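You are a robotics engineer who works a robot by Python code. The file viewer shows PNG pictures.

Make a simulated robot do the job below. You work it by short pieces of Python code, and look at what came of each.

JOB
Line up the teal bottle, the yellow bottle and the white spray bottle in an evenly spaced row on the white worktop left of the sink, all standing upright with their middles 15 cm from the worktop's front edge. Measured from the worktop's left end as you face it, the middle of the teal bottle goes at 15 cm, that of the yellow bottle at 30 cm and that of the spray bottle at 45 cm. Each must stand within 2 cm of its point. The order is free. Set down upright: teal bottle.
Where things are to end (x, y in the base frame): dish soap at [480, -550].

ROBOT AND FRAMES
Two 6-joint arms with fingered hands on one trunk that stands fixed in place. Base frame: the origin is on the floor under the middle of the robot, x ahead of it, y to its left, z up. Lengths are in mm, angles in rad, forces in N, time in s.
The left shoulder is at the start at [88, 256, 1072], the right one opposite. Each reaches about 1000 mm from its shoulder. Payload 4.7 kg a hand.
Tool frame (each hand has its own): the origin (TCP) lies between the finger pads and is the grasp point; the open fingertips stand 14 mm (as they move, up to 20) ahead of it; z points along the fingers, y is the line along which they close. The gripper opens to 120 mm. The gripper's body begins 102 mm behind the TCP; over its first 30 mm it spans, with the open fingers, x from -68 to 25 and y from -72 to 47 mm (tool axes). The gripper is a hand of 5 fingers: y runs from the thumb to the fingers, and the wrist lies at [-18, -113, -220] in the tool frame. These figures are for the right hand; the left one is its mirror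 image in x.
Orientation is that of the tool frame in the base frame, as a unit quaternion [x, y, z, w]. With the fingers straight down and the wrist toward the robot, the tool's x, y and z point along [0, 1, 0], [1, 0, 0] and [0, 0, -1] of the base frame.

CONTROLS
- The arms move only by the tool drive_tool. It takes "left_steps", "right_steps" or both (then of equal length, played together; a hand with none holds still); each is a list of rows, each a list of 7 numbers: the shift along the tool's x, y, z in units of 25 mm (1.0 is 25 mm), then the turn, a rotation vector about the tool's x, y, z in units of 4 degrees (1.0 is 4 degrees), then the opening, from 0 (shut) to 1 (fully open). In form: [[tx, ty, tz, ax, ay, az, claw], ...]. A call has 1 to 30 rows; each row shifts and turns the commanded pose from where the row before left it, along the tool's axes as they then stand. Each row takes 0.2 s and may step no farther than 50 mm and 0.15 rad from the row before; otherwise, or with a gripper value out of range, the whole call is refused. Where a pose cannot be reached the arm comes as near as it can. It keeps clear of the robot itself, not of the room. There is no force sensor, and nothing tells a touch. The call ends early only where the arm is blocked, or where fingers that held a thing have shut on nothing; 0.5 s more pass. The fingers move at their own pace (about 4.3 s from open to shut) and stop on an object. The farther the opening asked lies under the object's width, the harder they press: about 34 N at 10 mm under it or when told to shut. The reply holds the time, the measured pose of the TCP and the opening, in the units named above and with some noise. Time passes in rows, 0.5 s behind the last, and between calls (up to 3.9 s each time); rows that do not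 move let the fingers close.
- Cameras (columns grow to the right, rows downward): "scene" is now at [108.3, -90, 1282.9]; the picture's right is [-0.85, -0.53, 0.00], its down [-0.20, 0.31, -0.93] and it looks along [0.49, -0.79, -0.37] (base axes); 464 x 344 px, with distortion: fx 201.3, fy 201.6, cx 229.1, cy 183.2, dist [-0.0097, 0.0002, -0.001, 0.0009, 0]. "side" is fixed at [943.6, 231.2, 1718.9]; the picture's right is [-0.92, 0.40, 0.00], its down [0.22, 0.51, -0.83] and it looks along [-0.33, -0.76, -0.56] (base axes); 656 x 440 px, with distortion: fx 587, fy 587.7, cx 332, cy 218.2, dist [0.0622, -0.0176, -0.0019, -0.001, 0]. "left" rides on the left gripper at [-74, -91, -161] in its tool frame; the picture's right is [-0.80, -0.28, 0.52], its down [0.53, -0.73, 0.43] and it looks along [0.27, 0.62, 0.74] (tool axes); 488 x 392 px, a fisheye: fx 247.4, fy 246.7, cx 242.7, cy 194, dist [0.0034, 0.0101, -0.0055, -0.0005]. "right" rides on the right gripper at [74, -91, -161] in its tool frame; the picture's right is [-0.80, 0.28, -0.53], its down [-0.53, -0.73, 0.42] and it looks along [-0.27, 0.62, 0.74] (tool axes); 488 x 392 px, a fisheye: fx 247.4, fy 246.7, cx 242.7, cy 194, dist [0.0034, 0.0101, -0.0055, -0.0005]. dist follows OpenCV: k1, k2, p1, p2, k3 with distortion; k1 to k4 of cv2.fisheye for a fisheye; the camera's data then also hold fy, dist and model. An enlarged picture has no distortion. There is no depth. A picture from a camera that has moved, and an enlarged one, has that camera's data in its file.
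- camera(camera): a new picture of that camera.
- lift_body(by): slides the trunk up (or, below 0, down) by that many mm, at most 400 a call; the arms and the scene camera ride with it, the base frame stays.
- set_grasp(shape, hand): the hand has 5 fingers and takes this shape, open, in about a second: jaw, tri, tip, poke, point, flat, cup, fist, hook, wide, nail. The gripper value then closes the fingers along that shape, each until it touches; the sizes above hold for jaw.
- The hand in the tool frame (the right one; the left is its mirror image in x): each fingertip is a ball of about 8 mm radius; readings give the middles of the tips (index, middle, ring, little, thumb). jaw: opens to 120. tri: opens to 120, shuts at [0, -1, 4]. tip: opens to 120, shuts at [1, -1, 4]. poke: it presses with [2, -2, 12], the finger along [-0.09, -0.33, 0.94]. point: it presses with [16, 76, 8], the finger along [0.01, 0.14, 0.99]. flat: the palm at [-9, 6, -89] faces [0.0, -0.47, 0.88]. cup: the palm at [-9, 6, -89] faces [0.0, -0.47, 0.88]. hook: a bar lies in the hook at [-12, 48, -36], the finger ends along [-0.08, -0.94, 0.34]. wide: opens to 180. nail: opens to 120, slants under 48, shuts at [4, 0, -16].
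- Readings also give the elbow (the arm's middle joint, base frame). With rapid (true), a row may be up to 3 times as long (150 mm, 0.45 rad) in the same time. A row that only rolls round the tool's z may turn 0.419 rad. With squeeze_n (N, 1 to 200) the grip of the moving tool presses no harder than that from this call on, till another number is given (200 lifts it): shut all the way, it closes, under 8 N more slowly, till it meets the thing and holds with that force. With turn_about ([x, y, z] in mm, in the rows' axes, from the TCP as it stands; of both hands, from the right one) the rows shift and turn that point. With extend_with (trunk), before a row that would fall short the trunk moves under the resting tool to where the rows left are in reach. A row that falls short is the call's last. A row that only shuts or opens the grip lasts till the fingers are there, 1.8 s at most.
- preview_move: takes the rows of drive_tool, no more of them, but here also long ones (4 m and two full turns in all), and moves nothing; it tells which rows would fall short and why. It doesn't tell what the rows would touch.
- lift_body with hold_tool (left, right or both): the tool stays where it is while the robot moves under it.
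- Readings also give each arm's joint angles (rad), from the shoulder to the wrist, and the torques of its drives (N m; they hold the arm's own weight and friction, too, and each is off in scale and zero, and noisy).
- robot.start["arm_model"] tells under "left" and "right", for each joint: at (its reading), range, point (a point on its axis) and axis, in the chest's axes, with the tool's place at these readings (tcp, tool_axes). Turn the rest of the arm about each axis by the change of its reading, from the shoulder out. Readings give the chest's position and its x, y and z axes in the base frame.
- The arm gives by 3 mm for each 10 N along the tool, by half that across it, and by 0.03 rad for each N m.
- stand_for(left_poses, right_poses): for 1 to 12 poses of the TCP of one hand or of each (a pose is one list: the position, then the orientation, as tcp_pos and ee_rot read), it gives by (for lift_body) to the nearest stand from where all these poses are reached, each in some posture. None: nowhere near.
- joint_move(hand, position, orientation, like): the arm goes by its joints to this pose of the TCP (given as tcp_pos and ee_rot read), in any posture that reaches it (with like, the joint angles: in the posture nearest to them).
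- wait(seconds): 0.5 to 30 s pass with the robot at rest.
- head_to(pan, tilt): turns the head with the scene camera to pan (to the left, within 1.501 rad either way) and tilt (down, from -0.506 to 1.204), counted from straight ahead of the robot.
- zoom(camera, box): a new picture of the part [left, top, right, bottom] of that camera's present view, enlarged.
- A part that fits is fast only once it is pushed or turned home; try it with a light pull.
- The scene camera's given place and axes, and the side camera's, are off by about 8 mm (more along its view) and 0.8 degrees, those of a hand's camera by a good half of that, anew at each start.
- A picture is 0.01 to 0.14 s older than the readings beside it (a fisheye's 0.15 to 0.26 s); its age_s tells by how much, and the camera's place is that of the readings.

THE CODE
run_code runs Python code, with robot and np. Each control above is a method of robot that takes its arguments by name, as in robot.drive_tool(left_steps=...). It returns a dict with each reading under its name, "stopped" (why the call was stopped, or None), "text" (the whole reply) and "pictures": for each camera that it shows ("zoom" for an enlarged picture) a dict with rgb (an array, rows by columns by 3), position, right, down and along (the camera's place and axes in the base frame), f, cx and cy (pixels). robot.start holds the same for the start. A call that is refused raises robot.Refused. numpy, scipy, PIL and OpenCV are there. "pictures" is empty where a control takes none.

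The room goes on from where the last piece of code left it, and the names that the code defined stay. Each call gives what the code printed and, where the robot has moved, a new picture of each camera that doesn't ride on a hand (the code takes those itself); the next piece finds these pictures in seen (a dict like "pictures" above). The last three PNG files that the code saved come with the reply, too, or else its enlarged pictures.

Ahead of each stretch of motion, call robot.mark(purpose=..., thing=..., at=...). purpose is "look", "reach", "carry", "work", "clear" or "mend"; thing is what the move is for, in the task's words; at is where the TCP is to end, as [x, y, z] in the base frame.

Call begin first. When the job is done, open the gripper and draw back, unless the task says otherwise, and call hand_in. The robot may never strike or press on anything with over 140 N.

Request:
begin()

```text
The code runs in /workdir/runs/start0.
t: 0.0
left_tcp_pos: [707.3, -15.9, 1341.6]
left_ee_rot: [0.706, 0.708, 0.0, -0.001]
left_grip_width: 119.5
left_shape: jaw
left_fingertips: [[-7.4, 68.1, 3.7], [13.3, 68.0, 4.6], [32.8, 69.3, -0.2], [50.9, 66.5, -22.7], [0.7, -68.2, 2.7]]
left_joint angles: [2.192, 0.169, 0.0, 0.475, 0.248, -1.955, 0.415]
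left_joint torques: [26.4, 14.48, 0.8, 4.86, -0.65, 1.56, 0.28]
left_elbow: [414.7, 120.4, 1315.1]
right_tcp_pos: [284.4, -427.2, 1233.1]
right_ee_rot: [0.707, 0.707, 0.0, -0.001]
right_grip_width: 119.8
right_shape: jaw
right_fingertips: [[6.9, 67.1, 4.6], [-13.0, 68.0, 4.7], [-32.8, 69.3, -0.1], [-51.0, 66.8, -22.2], [-0.4, -68.7, 2.8]]
right_joint angles: [1.129, 2.121, 0.0, 2.066, 2.218, -1.74, 0.733]
right_joint torques: [1.82, 7.33, -0.54, -6.19, -0.97, 1.1, 0.04]
right_elbow: [10.4, -633.5, 1244.6]
trunk travel left (down, up): [-514.0, 426.0]
chest position: [3.0, -1.5, 1038.1]
chest axes: [[1.0, 0.0004, -0.003], [-0.0004, 1.0, 0.0024], [0.003, -0.0024, 1.0]]
head pan, tilt: [-1.012, 0.377]
at 0 s; pictures: scene, side
```

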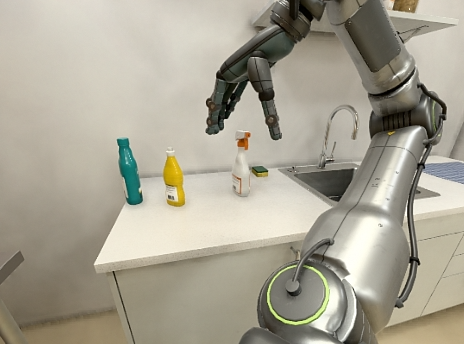

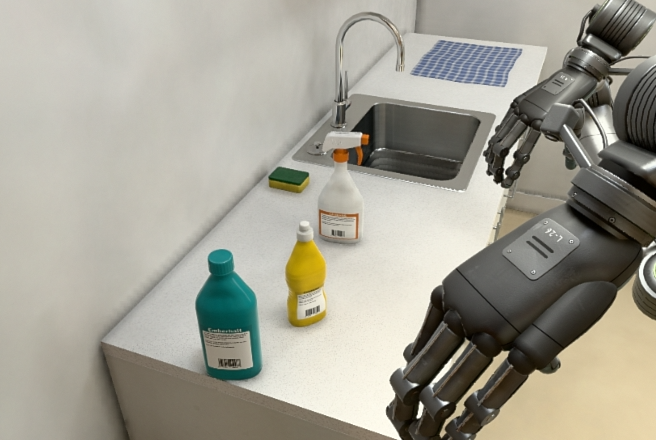

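```python
import numpy as np, cv2
from PIL import Image
print(robot.start.keys())
for k,p in robot.start['pictures'].items():
    print(k,{a:(b if a!='rgb' else b.shape) for a,b in p.items()})
print(robot.start['arm_model'])
def save(p,name,s=2):
    im=Image.fromarray(p['rgb']); im=im.resize((int(im.width*s),int(im.height*s)),Image.LANCZOS); im.save(name)
S0=robot.start['pictures']
save(S0['scene'],'scene.png',3); save(S0['side'],'side.png',2)
```

```text
dict_keys(['stopped', 'text', 't', 'left_tcp_pos', 'left_ee_rot', 'left_grip_width', 'left_shape', 'left_fingertips', 'left_joint angles', 'left_joint torques', 'left_elbow', 'right_tcp_pos', 'right_ee_rot', 'right_grip_width', 'right_shape', 'right_fingertips', 'right_joint angles', 'right_joint torques', 'right_elbow', 'trunk travel left (down, up)', 'chest position', 'chest axes', 'head pan, tilt', 'pictures', 'arm_model'])
scene {'position': array([ 108.3,  -90. , 1282.9]), 'right': array([-0.848 , -0.53  ,  0.0013]), 'down': array([-0.1975,  0.3138, -0.9287]), 'along': array([ 0.4918, -0.7878, -0.3708]), 'f': 201.3, 'cx': 229.1, 'cy': 183.2, 'fy': 201.6, 'dist': array([-0.0097,  0.0002, -0.001 ,  0.0009,  0.    ]), 'model': 'radial', 'age_s': 0.035, 'rgb': (344, 464, 3)}
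right {'position': array([ 193.1, -354.3, 1395.2]), 'right': array([ 0.2794, -0.8044,  0.5243]), 'down': array([-0.7326, -0.5315, -0.4251]), 'along': array([ 0.6206, -0.2654, -0.7378]), 'f': 247.4, 'cx': 242.7, 'cy': 194.0, 'fy': 246.7, 'dist': array([ 0.0034,  0.0101, -0.0055, -0.0005]), 'model': 'fisheye', 'age_s': 0.192, 'rgb': (392, 488, 3)}
left {'position': array([ 616.3,  -91. , 1503.5]), 'right': array([-0.2789, -0.8038, -0.5254]), 'down': array([-0.7331,  0.5316, -0.4242]), 'along': array([ 0.6203,  0.2668, -0.7377]), 'f': 247.4, 'cx': 242.7, 'cy': 194.0, 'fy': 246.7, 'dist': array([ 0.0034,  0.0101, -0.0055, -0.0005]), 'model': 'fisheye', 'age_s': 0.178, 'rgb': (392, 488, 3)}
side {'position': array([ 943.6,  231.2, 1718.9]), 'right': array([-0.9171,  0.3987,  0.    ]), 'down': array([ 0.2221,  0.5108, -0.8305]), 'along': array([-0.3311, -0.7617, -0.557 ]), 'f': 587.0, 'cx': 332.0, 'cy': 218.2, 'fy': 587.7, 'dist': array([ 0.0622, -0.0176, -0.0019, -0.001 ,  0.    ]), 'model': 'radial', 'age_s': 0.034, 'rgb': (440, 656, 3)}
{'left': {'at': [2.19178, 0.1686, 0.0, 0.47473, 0.24836, -1.95442, 0.41521], 'range': [[-1.15192, 2.96706], [-0.40143, 2.56563], [0.0, 0.0], [0.03491, 2.51327], [-2.86234, 2.86234], [-2.00713, 2.00713], [-3.00197, 3.00197]], 'point': [[66.9, 193.7, 0.1], [84.9, 258.9, 33.7], [188.0, 221.2, 99.8], [409.6, 125.5, 278.9], [485.2, 89.3, 349.1], [584.7, 7.1, 529.3], [618.0, 7.0, 485.6]], 'axis': [[0.0009, -0.956, -0.2933], [-0.5842, -0.2385, 0.7758], [0.0, 0.0, 0.0], [-0.1054, -0.9255, -0.3639], [-0.4488, 0.3708, -0.8131], [-0.3203, -0.9161, -0.241], [-0.6057, 0.0024, 0.7957]], 'slides': [False, False, False, False, False, False, False], 'tcp': [699.2, -11.4, 309.6], 'tool_axes': [[-0.0008, 1.0, -0.0036], [1.0, 0.0008, 0.0049], [0.0049, -0.0036,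 -1.0]]}, 'right': {'at': [1.12958, 2.1211, 0.0, 2.0656, 2.21884, -1.74062, 0.73234], 'range': [[-1.15192, 2.96706], [-0.40143, 2.56563], [0.0, 0.0], [0.03491, 2.51327], [-2.86234, 2.86234], [-2.00713, 2.00713], [-3.00197, 3.00197]], 'point': [[66.9, -188.8, 1.0], [87.0, -260.6, 13.4], [58.2, -375.0, 63.2], [4.6, -633.3, 207.4], [54.9, -585.6, 291.9], [161.4, -439.0, 419.7], [194.7, -439.2, 375.9]], 'axis': [[-0.0009, -0.9546, 0.2978], [-0.4244, -0.2693, -0.8645], [0.0, 0.0, 0.0], [-0.877, 0.3597, 0.3185], [0.4805, 0.6612, 0.5761], [0.5321, -0.742, 0.4078], [0.6059, -0.0027, -0.7956]], 'slides': [False, False, False, False, False, False, False], 'tcp': [275.9, -421.9, 199.9], 'tool_axes': [[-0.0003, 1.0, -0.0037], [1.0, 0.0003, 0.0051], [0.0051, -0.0037, -1.0]]}}
at 0 s; pictures: scene.png, side.png
```

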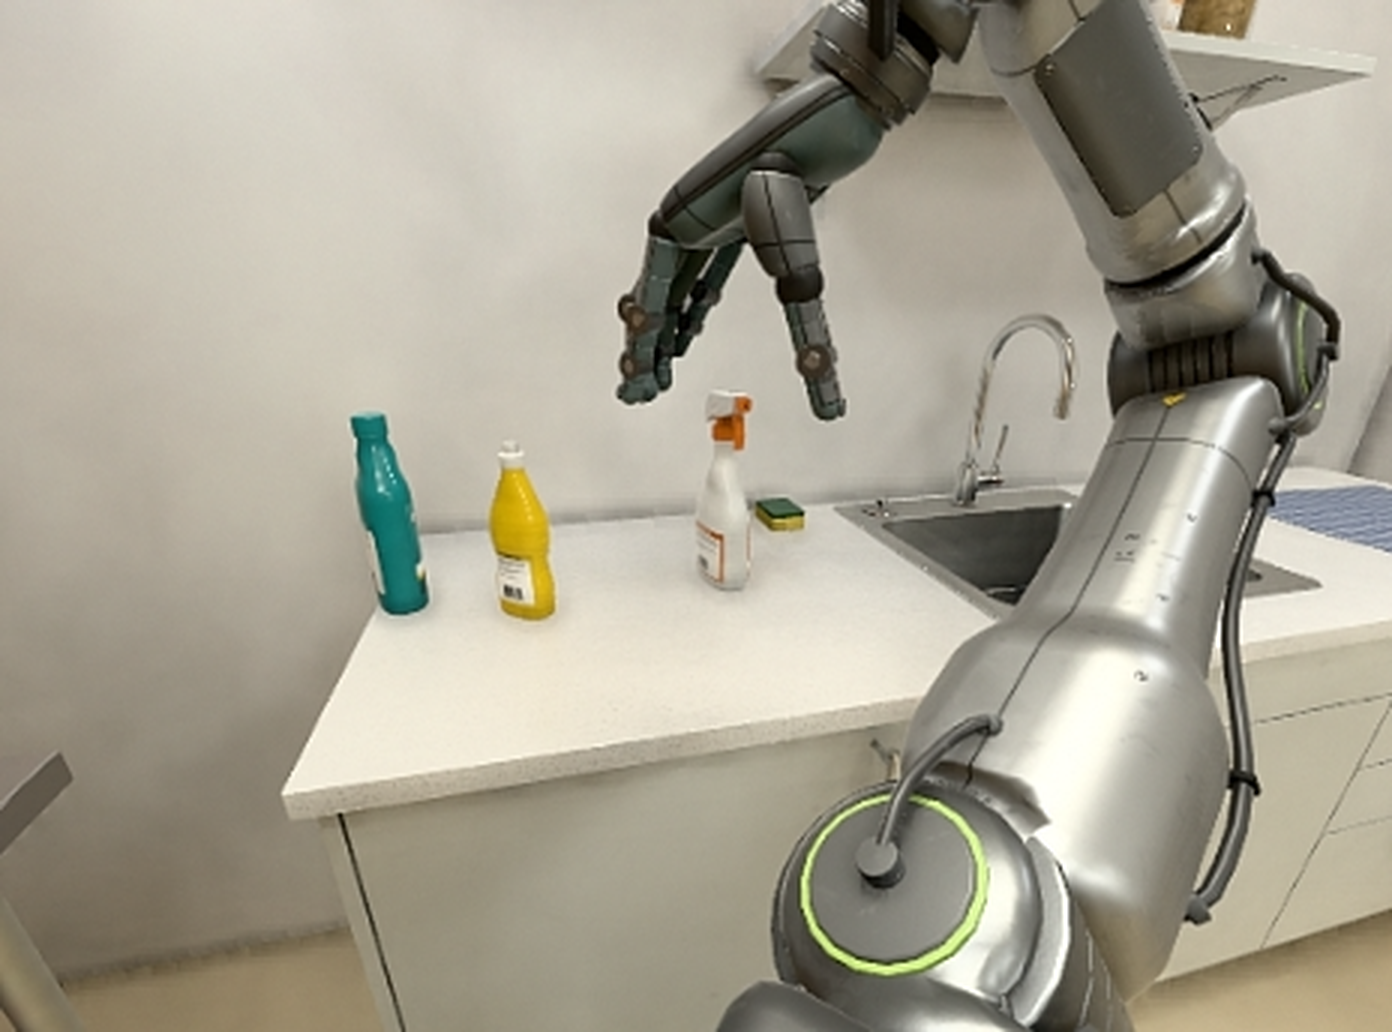

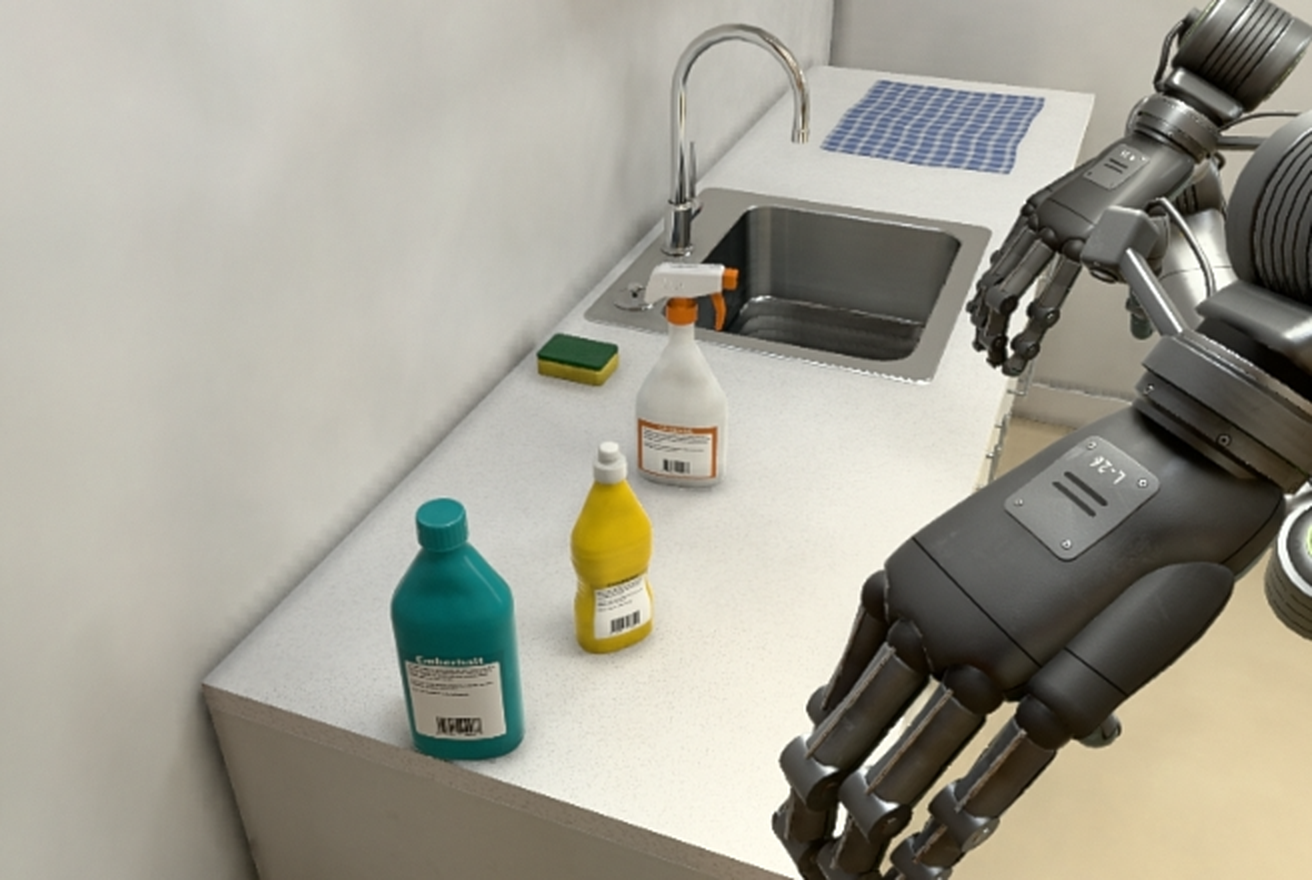

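```python
save(S0['right'],'r.png',2); save(S0['left'],'l.png',2)
z=robot.zoom(camera='scene',box=[80,120,280,290]); Z1=z['pictures']['zoom']; print({a:(b if a!='rgb' else b.shape) for a,b in Z1.items()})
save(Z1,'z1.png',2)
```

```text
{'position': array([ 108.3,  -90. , 1282.9]), 'right': array([-0.848 , -0.53  ,  0.0013]), 'down': array([-0.1975,  0.3138, -0.9287]), 'along': array([ 0.4918, -0.7878, -0.3708]), 'f': 408.7, 'cx': 333.2, 'cy': 128.6, 'age_s': 0.035, 'rgb': (348, 464, 3)}
at 0 s; pictures: r.png, l.png, z1.png
```

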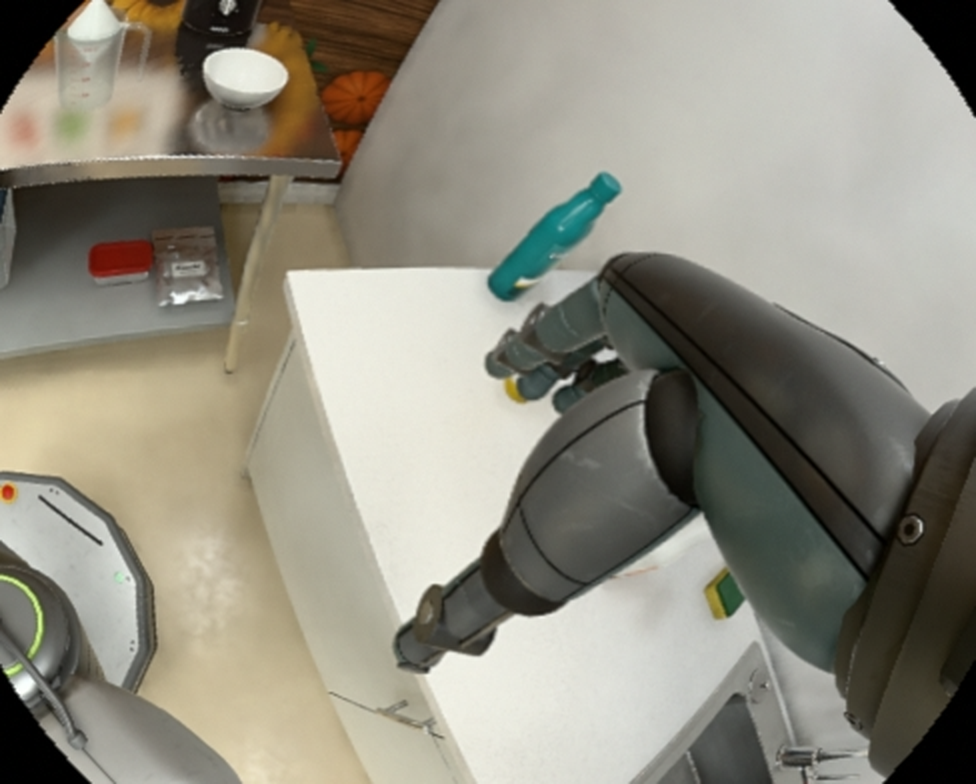

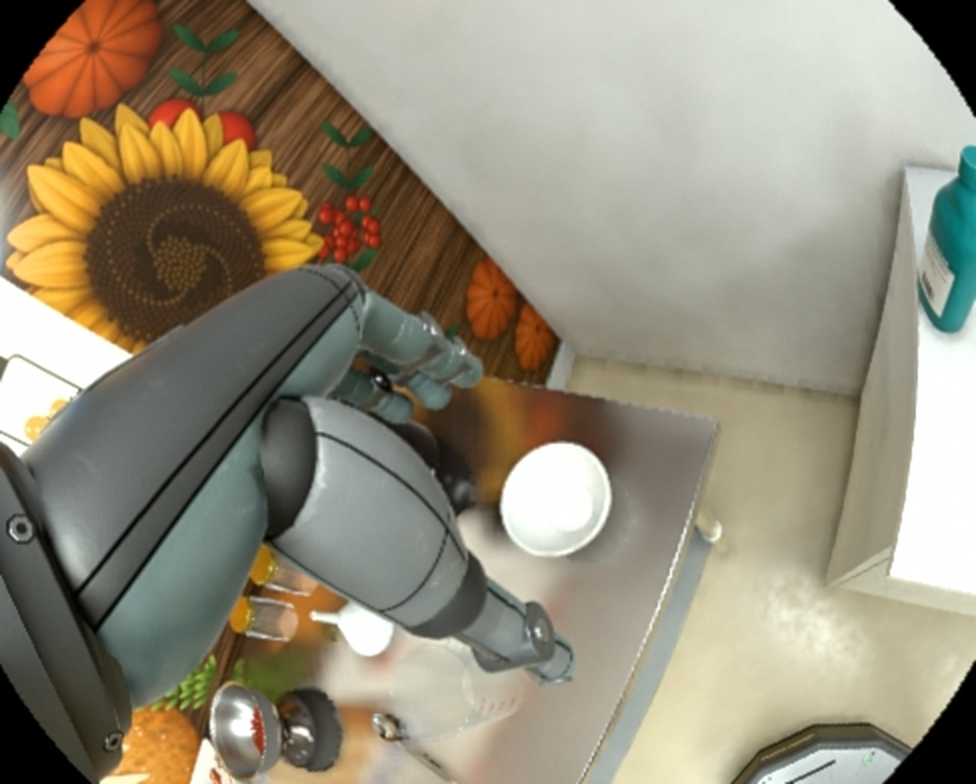

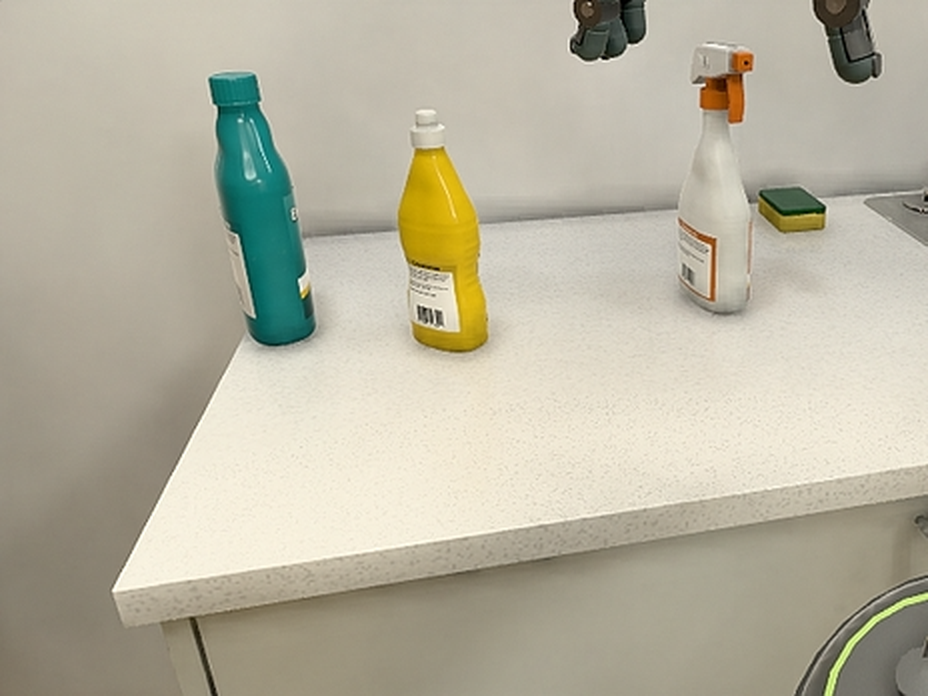

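```python
def ray(p,u,v):
    fy=p.get('fy',p['f'])
    K=np.array([[p['f'],0,p['cx']],[0,fy,p['cy']],[0,0,1.]])
    pt=np.array([[[u,v]]],float)
    if p.get('model')=='fisheye': x,y=cv2.fisheye.undistortPoints(pt,K,np.array(p['dist'],float))[0,0]
    elif 'dist' in p: x,y=cv2.undistortPoints(pt,K,np.array(p['dist'],float))[0,0]
    else: x,y=(u-p['cx'])/p['f'],(v-p['cy'])/fy
    d=x*np.array(p['right'])+y*np.array(p['down'])+np.array(p['along'])
    return np.array(p['position'],float),d/np.linalg.norm(d)
def proj(p,X):
    X=np.atleast_2d(np.array(X,float)); R=np.array([p['right'],p['down'],p['along']])
    c=(X-p['position'])@R.T
    fy=p.get('fy',p['f']); K=np.array([[p['f'],0,p['cx']],[0,fy,p['cy']],[0,0,1.]])
    if p.get('model')=='fisheye': return cv2.fisheye.projectPoints(c[:,None,:].copy(),np.zeros(3),np.zeros(3),K,np.array(p['dist'],float))[0][:,0]
    return cv2.projectPoints(c,np.zeros(3),np.zeros(3),K,np.array(p.get('dist',np.zeros(5)),float))[0][:,0]
def tri(rs):
    A=np.zeros((3,3));b=np.zeros(3)
    for o,d in rs:
        M=np.eye(3)-np.outer(d,d);A+=M;b+=M@o
    X=np.linalg.solve(A,b)
    return X.round(1),[round(float(np.linalg.norm(np.cross(X-o,d))),1) for o,d in rs]
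def onz(r,z):
    o,d=r; return (o+d*(z-o[2])/d[2]).round(1)
from PIL import ImageDraw
def grid(p,name,s=2,step=50):
    im=Image.fromarray(p['rgb']); im=im.resize((int(im.width*s),int(im.height*s)),Image.LANCZOS)
    im.save(name)
def Z(cam,box,name,s=2):
    p=robot.zoom(camera=cam,box=box)['pictures']['zoom']; save(p,name,s); print(name,p['rgb'].shape,p['f'],p['cx'],p['cy']); return p
Z2=Z('side',[80,220,400,440],'z2.png')
Z3=Z('side',[250,100,520,280],'z3.png')
Z4=Z('right',[120,70,330,230],'z4.png')
```

```text
z2.png (444, 656, 3) 1194.0 512.0 -3.9
z3.png (444, 656, 3) 1432.1 199.7 290.0
z4.png (488, 488, 3) 488.1 290.6 352.0
at 0 s; pictures: z2.png, z3.png, z4.png
```

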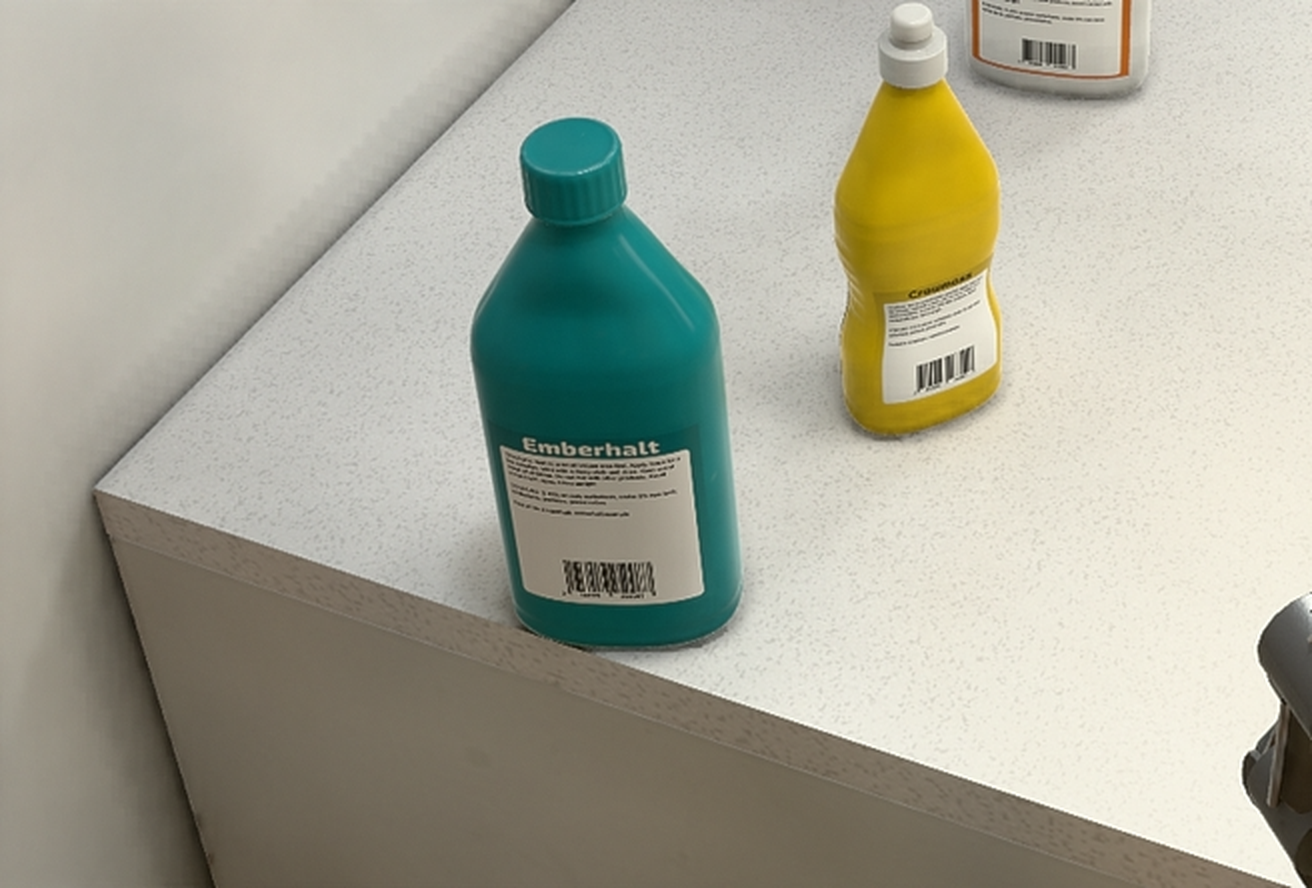

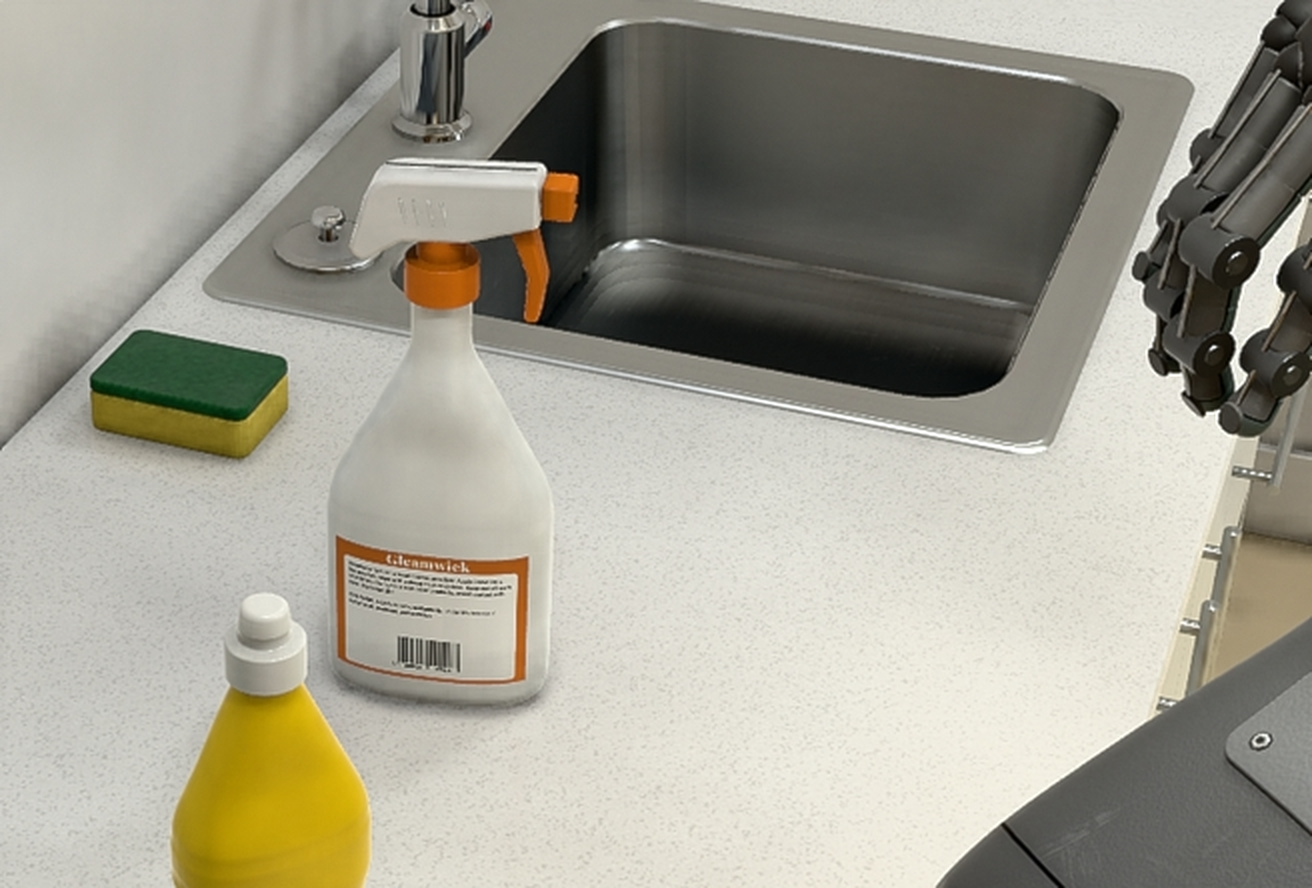

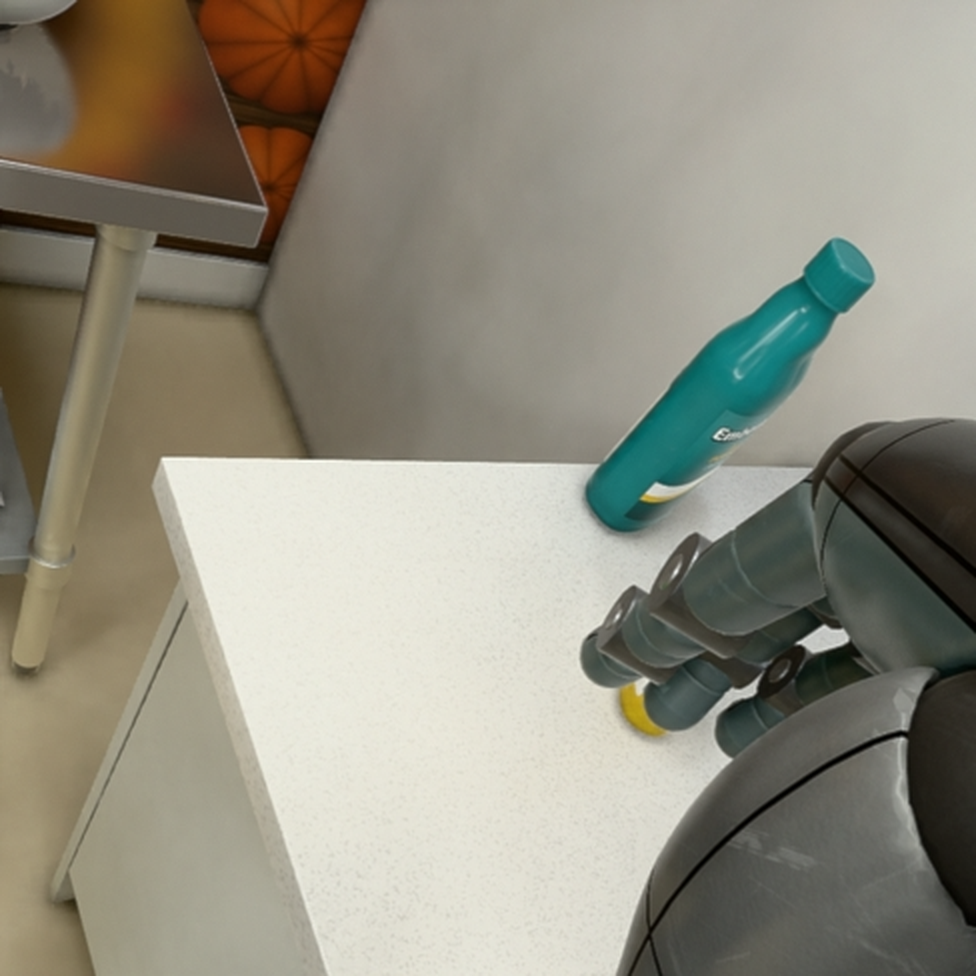

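```python
def R2(p,U,V,s=2): return ray(p,(U+.5)/s-.5,(V+.5)/s-.5)
print('FL',tri([R2(Z1,112,592),R2(Z4,162,458),R2(S0['left'],890,575)]))
print('FL',tri([R2(Z1,112,592),R2(Z4,162,458)]))
print('BL',tri([R2(Z2,95,491),R2(S0['left'],905,168)]))
print('teal',tri([R2(Z1,233,75),R2(Z2,571,146),R2(Z4,853,261)]))
print('yel',tri([R2(Z1,426,112),R2(Z2,910,13)]))
print('noz',tri([R2(Z1,747,62),R2(Z3,577,198)]))
print('sink',tri([R2(Z1,864,201),R2(Z3,204,290)]))
Z5=Z('scene',[105,130,205,215],'z5.png',3)
Z6=Z('scene',[210,120,320,205],'z6.png',3)
Z7=Z('left',[400,60,488,320],'z7.png',2)
```

```text
FL (array([ 584.8, -232.5,  914.2]), [5.5, 5.1, 3.8])
FL (array([ 574.3, -233.9,  924.2]), [3.5, 3.5])
BL (array([1024.2, -674. ,  902.6]), [0.4, 0.4])
teal (array([ 812.4, -502.7, 1161.3]), [4.6, 1.2, 5.3])
yel (array([ 649.8, -568.6, 1138.9]), [0.8, 0.8])
noz (array([ 436.1, -747.8, 1176.4]), [0.2, 0.2])
sink (array([  456.9, -1175.3,   928.3]), [0.2, 0.2])
z5.png (348, 464, 3) 821.3 535.8 217.3
z6.png (348, 464, 3) 823.8 84.8 258.3
z7.png (488, 488, 3) 159.5 145.6 342.0
at 0 s; pictures: z5.png, z6.png, z7.png
```

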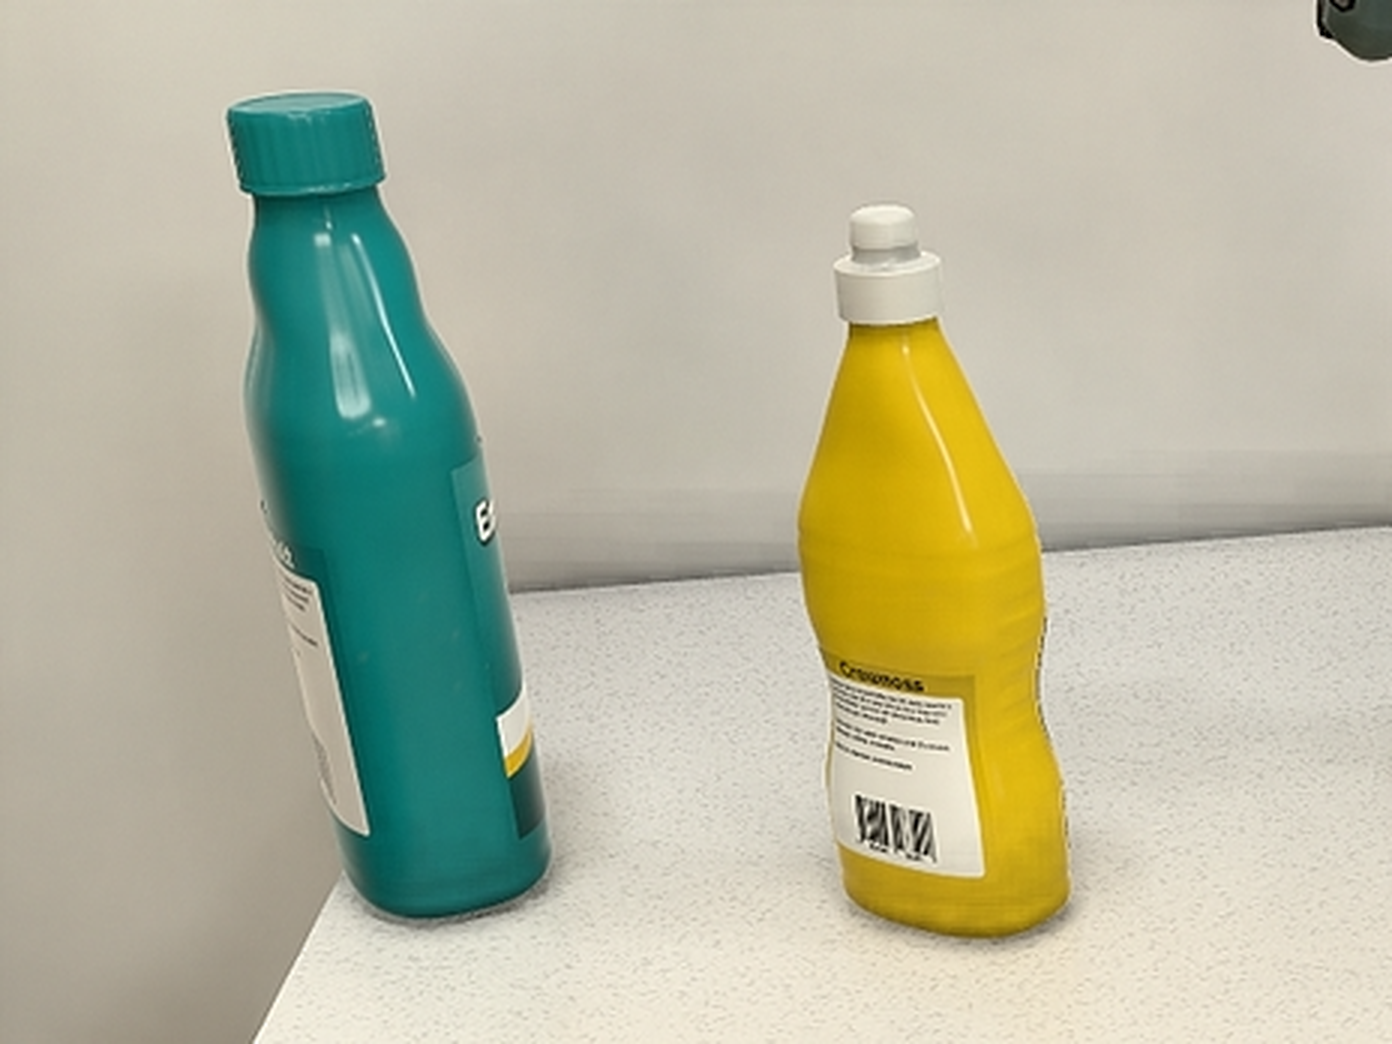

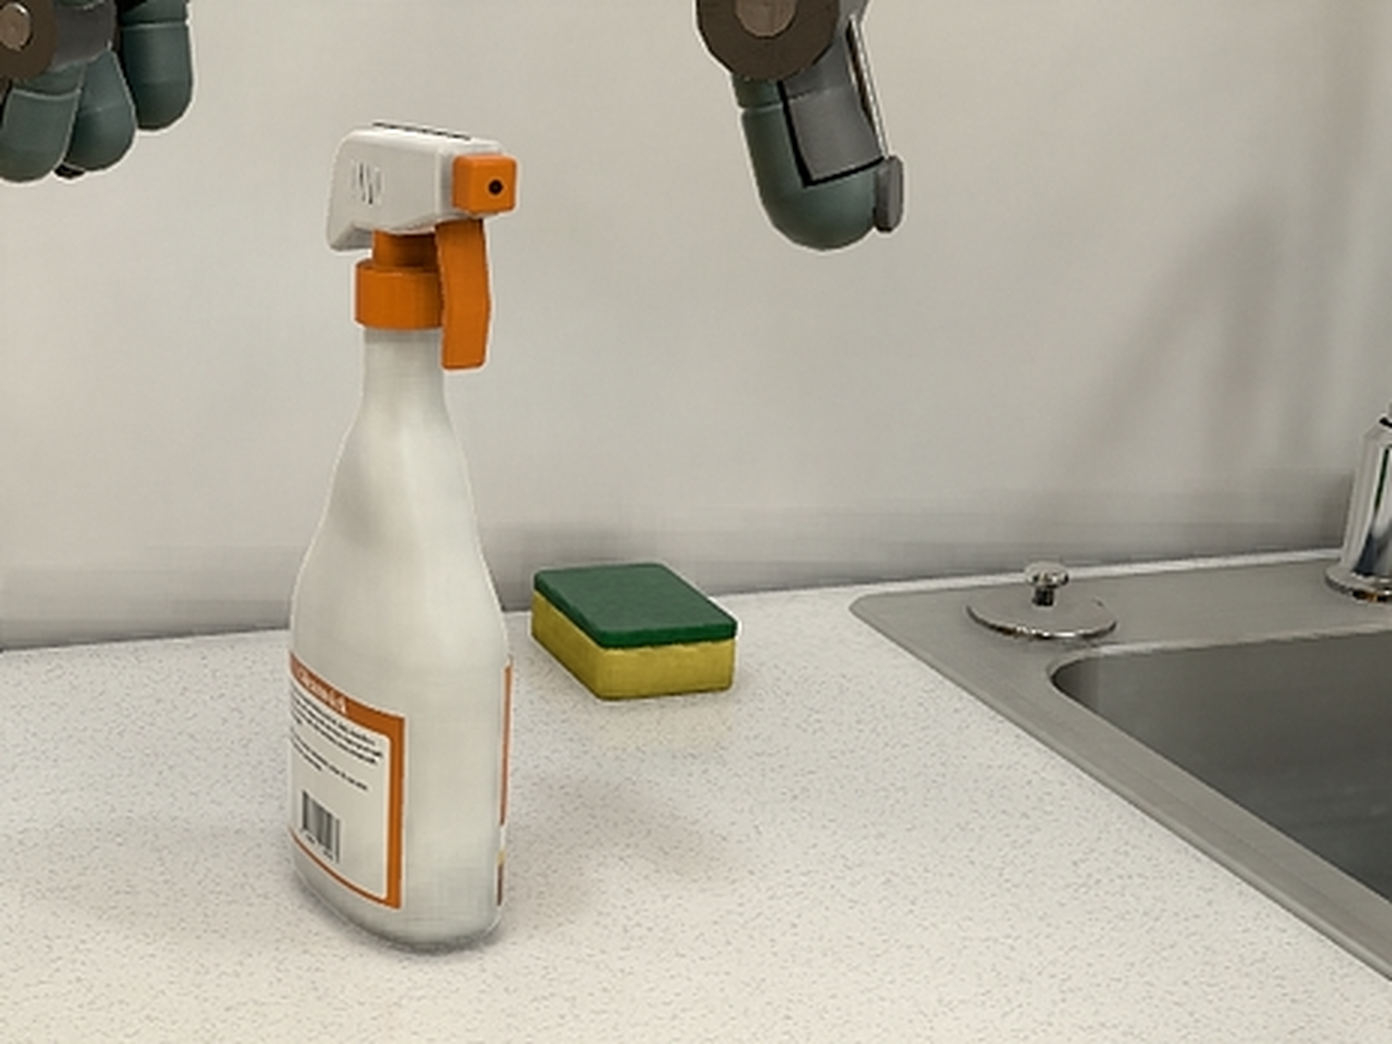

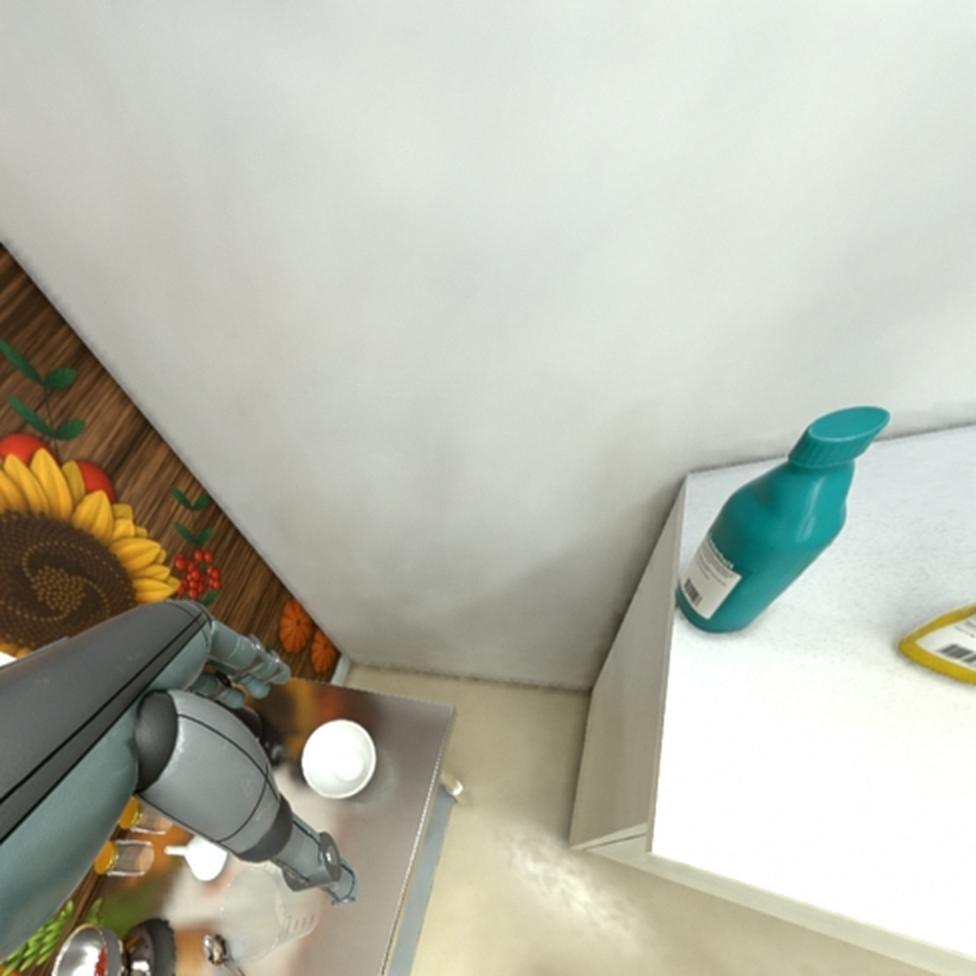

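```python
from scipy.optimize import least_squares
from scipy.spatial.transform import Rotation as Rot
camof={}
def O(p,cam,U,V,s=2): return (p,cam,(U+.5)/s-.5,(V+.5)/s-.5)
pts={
'teal':[O(Z5,'scene',298,103,3),O(Z2,'side',571,146),O(Z4,'right',853,261),O(Z7,'left',847,425)],
'yel':[O(Z5,'scene',881,210,3),O(Z2,'side',910,12),O(Z3,'side',263,602)],
'noz':[O(Z6,'scene',496,187,3),O(Z3,'side',577,196)],
'plug':[O(Z6,'scene',1047,569,3),O(Z3,'side',328,213)],
'tl_br':[O(Z2,'side',704,596),O(Z5,'scene',368,833,3),O(Z7,'left',710,617)],
'tl_tr':[O(Z2,'side',690,450),O(Z5,'scene',316,582,3),O(Z7,'left',741,574)],
'yl_br':[O(Z2,'side',996,362),O(Z5,'scene',983,877,3)],
'yl_tr':[O(Z2,'side',988,268),O(Z5,'scene',961,698,3)],
'sl_tr':[O(Z3,'side',529,557),O(Z6,'scene',406,716,3)],
'sl_br':[O(Z3,'side',525,680),O(Z6,'scene',401,909,3)],
}
FLo=[O(Z1,'scene',112,592),O(Z4,'right',162,458),O(Z7,'left',651,851)]
BLo=[O(Z2,'side',95,491),O(Z7,'left',688,473)]
leftE=[O(Z2,'side',1275,887),O(Z1,'scene',245,335),O(Z4,'right',810,468),O(Z5,'scene',252,1043,3)]
frontE=[O(Z1,'scene',927,464),O(Z4,'right',327,975),O(S0['side'],'side',1094,93)]
backE=[O(Z2,'side',575,0),O(Z3,'side',0,452),O(Z6,'scene',0,652,3),O(Z5,'scene',515,595,3),O(Z7,'left',975,425),O(S0['side'],'side',812,66)]
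cams=['scene','side','right','left']
def corr(p,c):
    q=dict(p); Rm=np.array([p['right'],p['down'],p['along']]).T
    R2_=Rm@Rot.from_rotvec(c[3:]).as_matrix()
    q['position']=p['position']+Rm@c[:3]; q['right'],q['down'],q['along']=R2_.T; return q
known=[]  # (obs, X, sigma)
def unpack(x):
    C={c:x[6*i:6*i+6] for i,c in enumerate(cams)}; W=x[24:29]; P={k:x[29+3*i:32+3*i] for i,k in enumerate(pts)}; return C,W,P
def res(x):
    C,W,P=unpack(x); r=[]
    for c in cams:
        k=1 if c in('scene','side') else .6
        r+=list(C[c][:3]/(np.array([4.5,4.5,7])*k))+list(C[c][3:]/(0.008*k))
    def rr(o): return ray(corr(o[0],C[o[1]]),o[2],o[3])
    def pr(o,X,s=1.0):
        a,d=rr(o); v=X-a; return list((v-d*(v@d))/s)
    n=np.array([np.cos(W[3]),np.sin(W[3]),0]); t=np.array([n[1],-n[0],0]); FL=W[:3]; BL=FL+n*W[4]
    for k in pts:
        for o in pts[k]: r+=pr(o,P[k],1.2)
    for o in FLo: r+=pr(o,FL)
    for o in BLo: r+=pr(o,BL)
    for o,X,s in known: r+=pr(o,X,s)
    for E,X,e in((leftE,FL,n),(frontE,FL,t),(backE,BL,t)):
        for o in E:
            a,d=rr(o); m=np.cross(d,e); r.append((X-a)@m/np.linalg.norm(m)/1.5)
    return np.array(r)
def solve():
    global C,W,P
    x0=np.r_[np.zeros(24),580,-233,915,-np.pi/4,620,np.concatenate([tri([ray(o[0],o[2],o[3]) for o in v])[0] for v in pts.values()])]
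    s=least_squares(res,x0,x_scale='jac'); C,W,P=unpack(s.x)
    cov=np.linalg.inv(s.jac.T@s.jac); sd=np.sqrt(np.diag(cov))
    print('cost',s.cost,'max',abs(s.fun).max()); print('W',W.round(3),np.degrees(W[3]),'sd',sd[24:29].round(3))
    for c in cams: print(c,C[c][:3].round(1),np.degrees(C[c][3:]).round(2))
    for k in P: print(k,P[k].round(1))
    n=np.array([np.cos(W[3]),np.sin(W[3]),0]); t=np.array([n[1],-n[0],0])
    for d in(150,300,450): print(d,(W[:3]+150*n+d*t).round(1))
np.set_printoptions(suppress=True,linewidth=150)
solve()
def tips(r,h):
    Rm=Rot.from_quat(r[h+'_ee_rot']).as_matrix(); return np.array(r[h+'_tcp_pos'])+np.array(r[h+'_fingertips'])@Rm.T
T=tips(robot.start,'right'); print(T)
print(proj(Z6,T)*3+1, proj(corr(Z6,C['scene']),T)*3+1)
print(proj(Z3,T)*2+.5, proj(corr(Z3,C['side']),T)*2+.5)
Z8=Z('scene',[195,85,295,150],'z8.png',3)
Z9=Z('side',[470,120,570,200],'z9.png',2)
```

```text
cost 11.361992395176017 max 1.6320060401124545
W [ 586.686 -230.484  909.82    -0.786  616.135] -45.01102172514144 sd [2.716 2.471 4.13  0.003 4.252]
scene [  1.6   3.  -11.4] [-0.41  0.4   0.18]
side [0.1 1.5 7.7] [ 0.04 -0.05 -0.06]
right [ 0.7 -1.2 -1.5] [0.16 0.05 0.14]
left [ 0.4 -1.4  0.9] [-0.37 -0.02 -0.13]
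teal [ 811.7 -502.5 1159.9]
yel [ 648.7 -572.8 1134.6]
noz [ 432.3 -758.8 1169.2]
plug [  363.8 -1215.4   939.2]
tl_br [ 788.8 -465.6  943. ]
tl_tr [ 788.8 -465.3 1026.7]
yl_br [ 617.2 -555.5  935.1]
yl_tr [ 620.2 -557.   993.5]
sl_tr [ 454.1 -750.1  997.3]
sl_br [ 454.1 -750.4  927.8]
150 [ 586.6 -442.6  909.8]
300 [ 480.6 -548.7  909.8]
450 [ 374.5 -654.7  909.8]
[[ 351.49343342 -420.29343342 1228.41486077]
 [ 352.39327117 -440.19327117 1228.28544092]
 [ 353.70003931 -460.00003931 1233.05558693]
 [ 351.23128242 -478.23128242 1255.13333623]
 [ 215.69610793 -427.59610793 1230.39661088]]
[[ 62.36821391 151.41609515]
 [127.96570598 138.25208238]
 [186.16843361  97.11666662]
 [253.81575728 -41.16562817]
 [896.8123061  203.14958556]] [[ 38.34867844 132.23943387]
 [102.4951503  119.31695908]
 [159.39766791  79.01850017]
 [225.11807375 -56.41033924]
 [845.40304475 181.1603241 ]]
[[1240.24427393  411.57764256]
 [1201.85637532  385.35265963]
 [1165.91161113  347.91653676]
 [1149.64932997  267.29901053]
 [1542.57304815  319.51463354]] [[1249.66161293  408.3943601 ]
 [1210.87377272  382.00890932]
 [1174.58890915  344.31178767]
 [1158.2461738   263.05424095]
 [1554.2479248   316.17057456]]
z8.png (348, 464, 3) 932.4 158.6 478.0
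z9.png (444, 656, 3) 3271.6 -712.4 543.3
at 0 s; pictures: z8.png, z9.png
```

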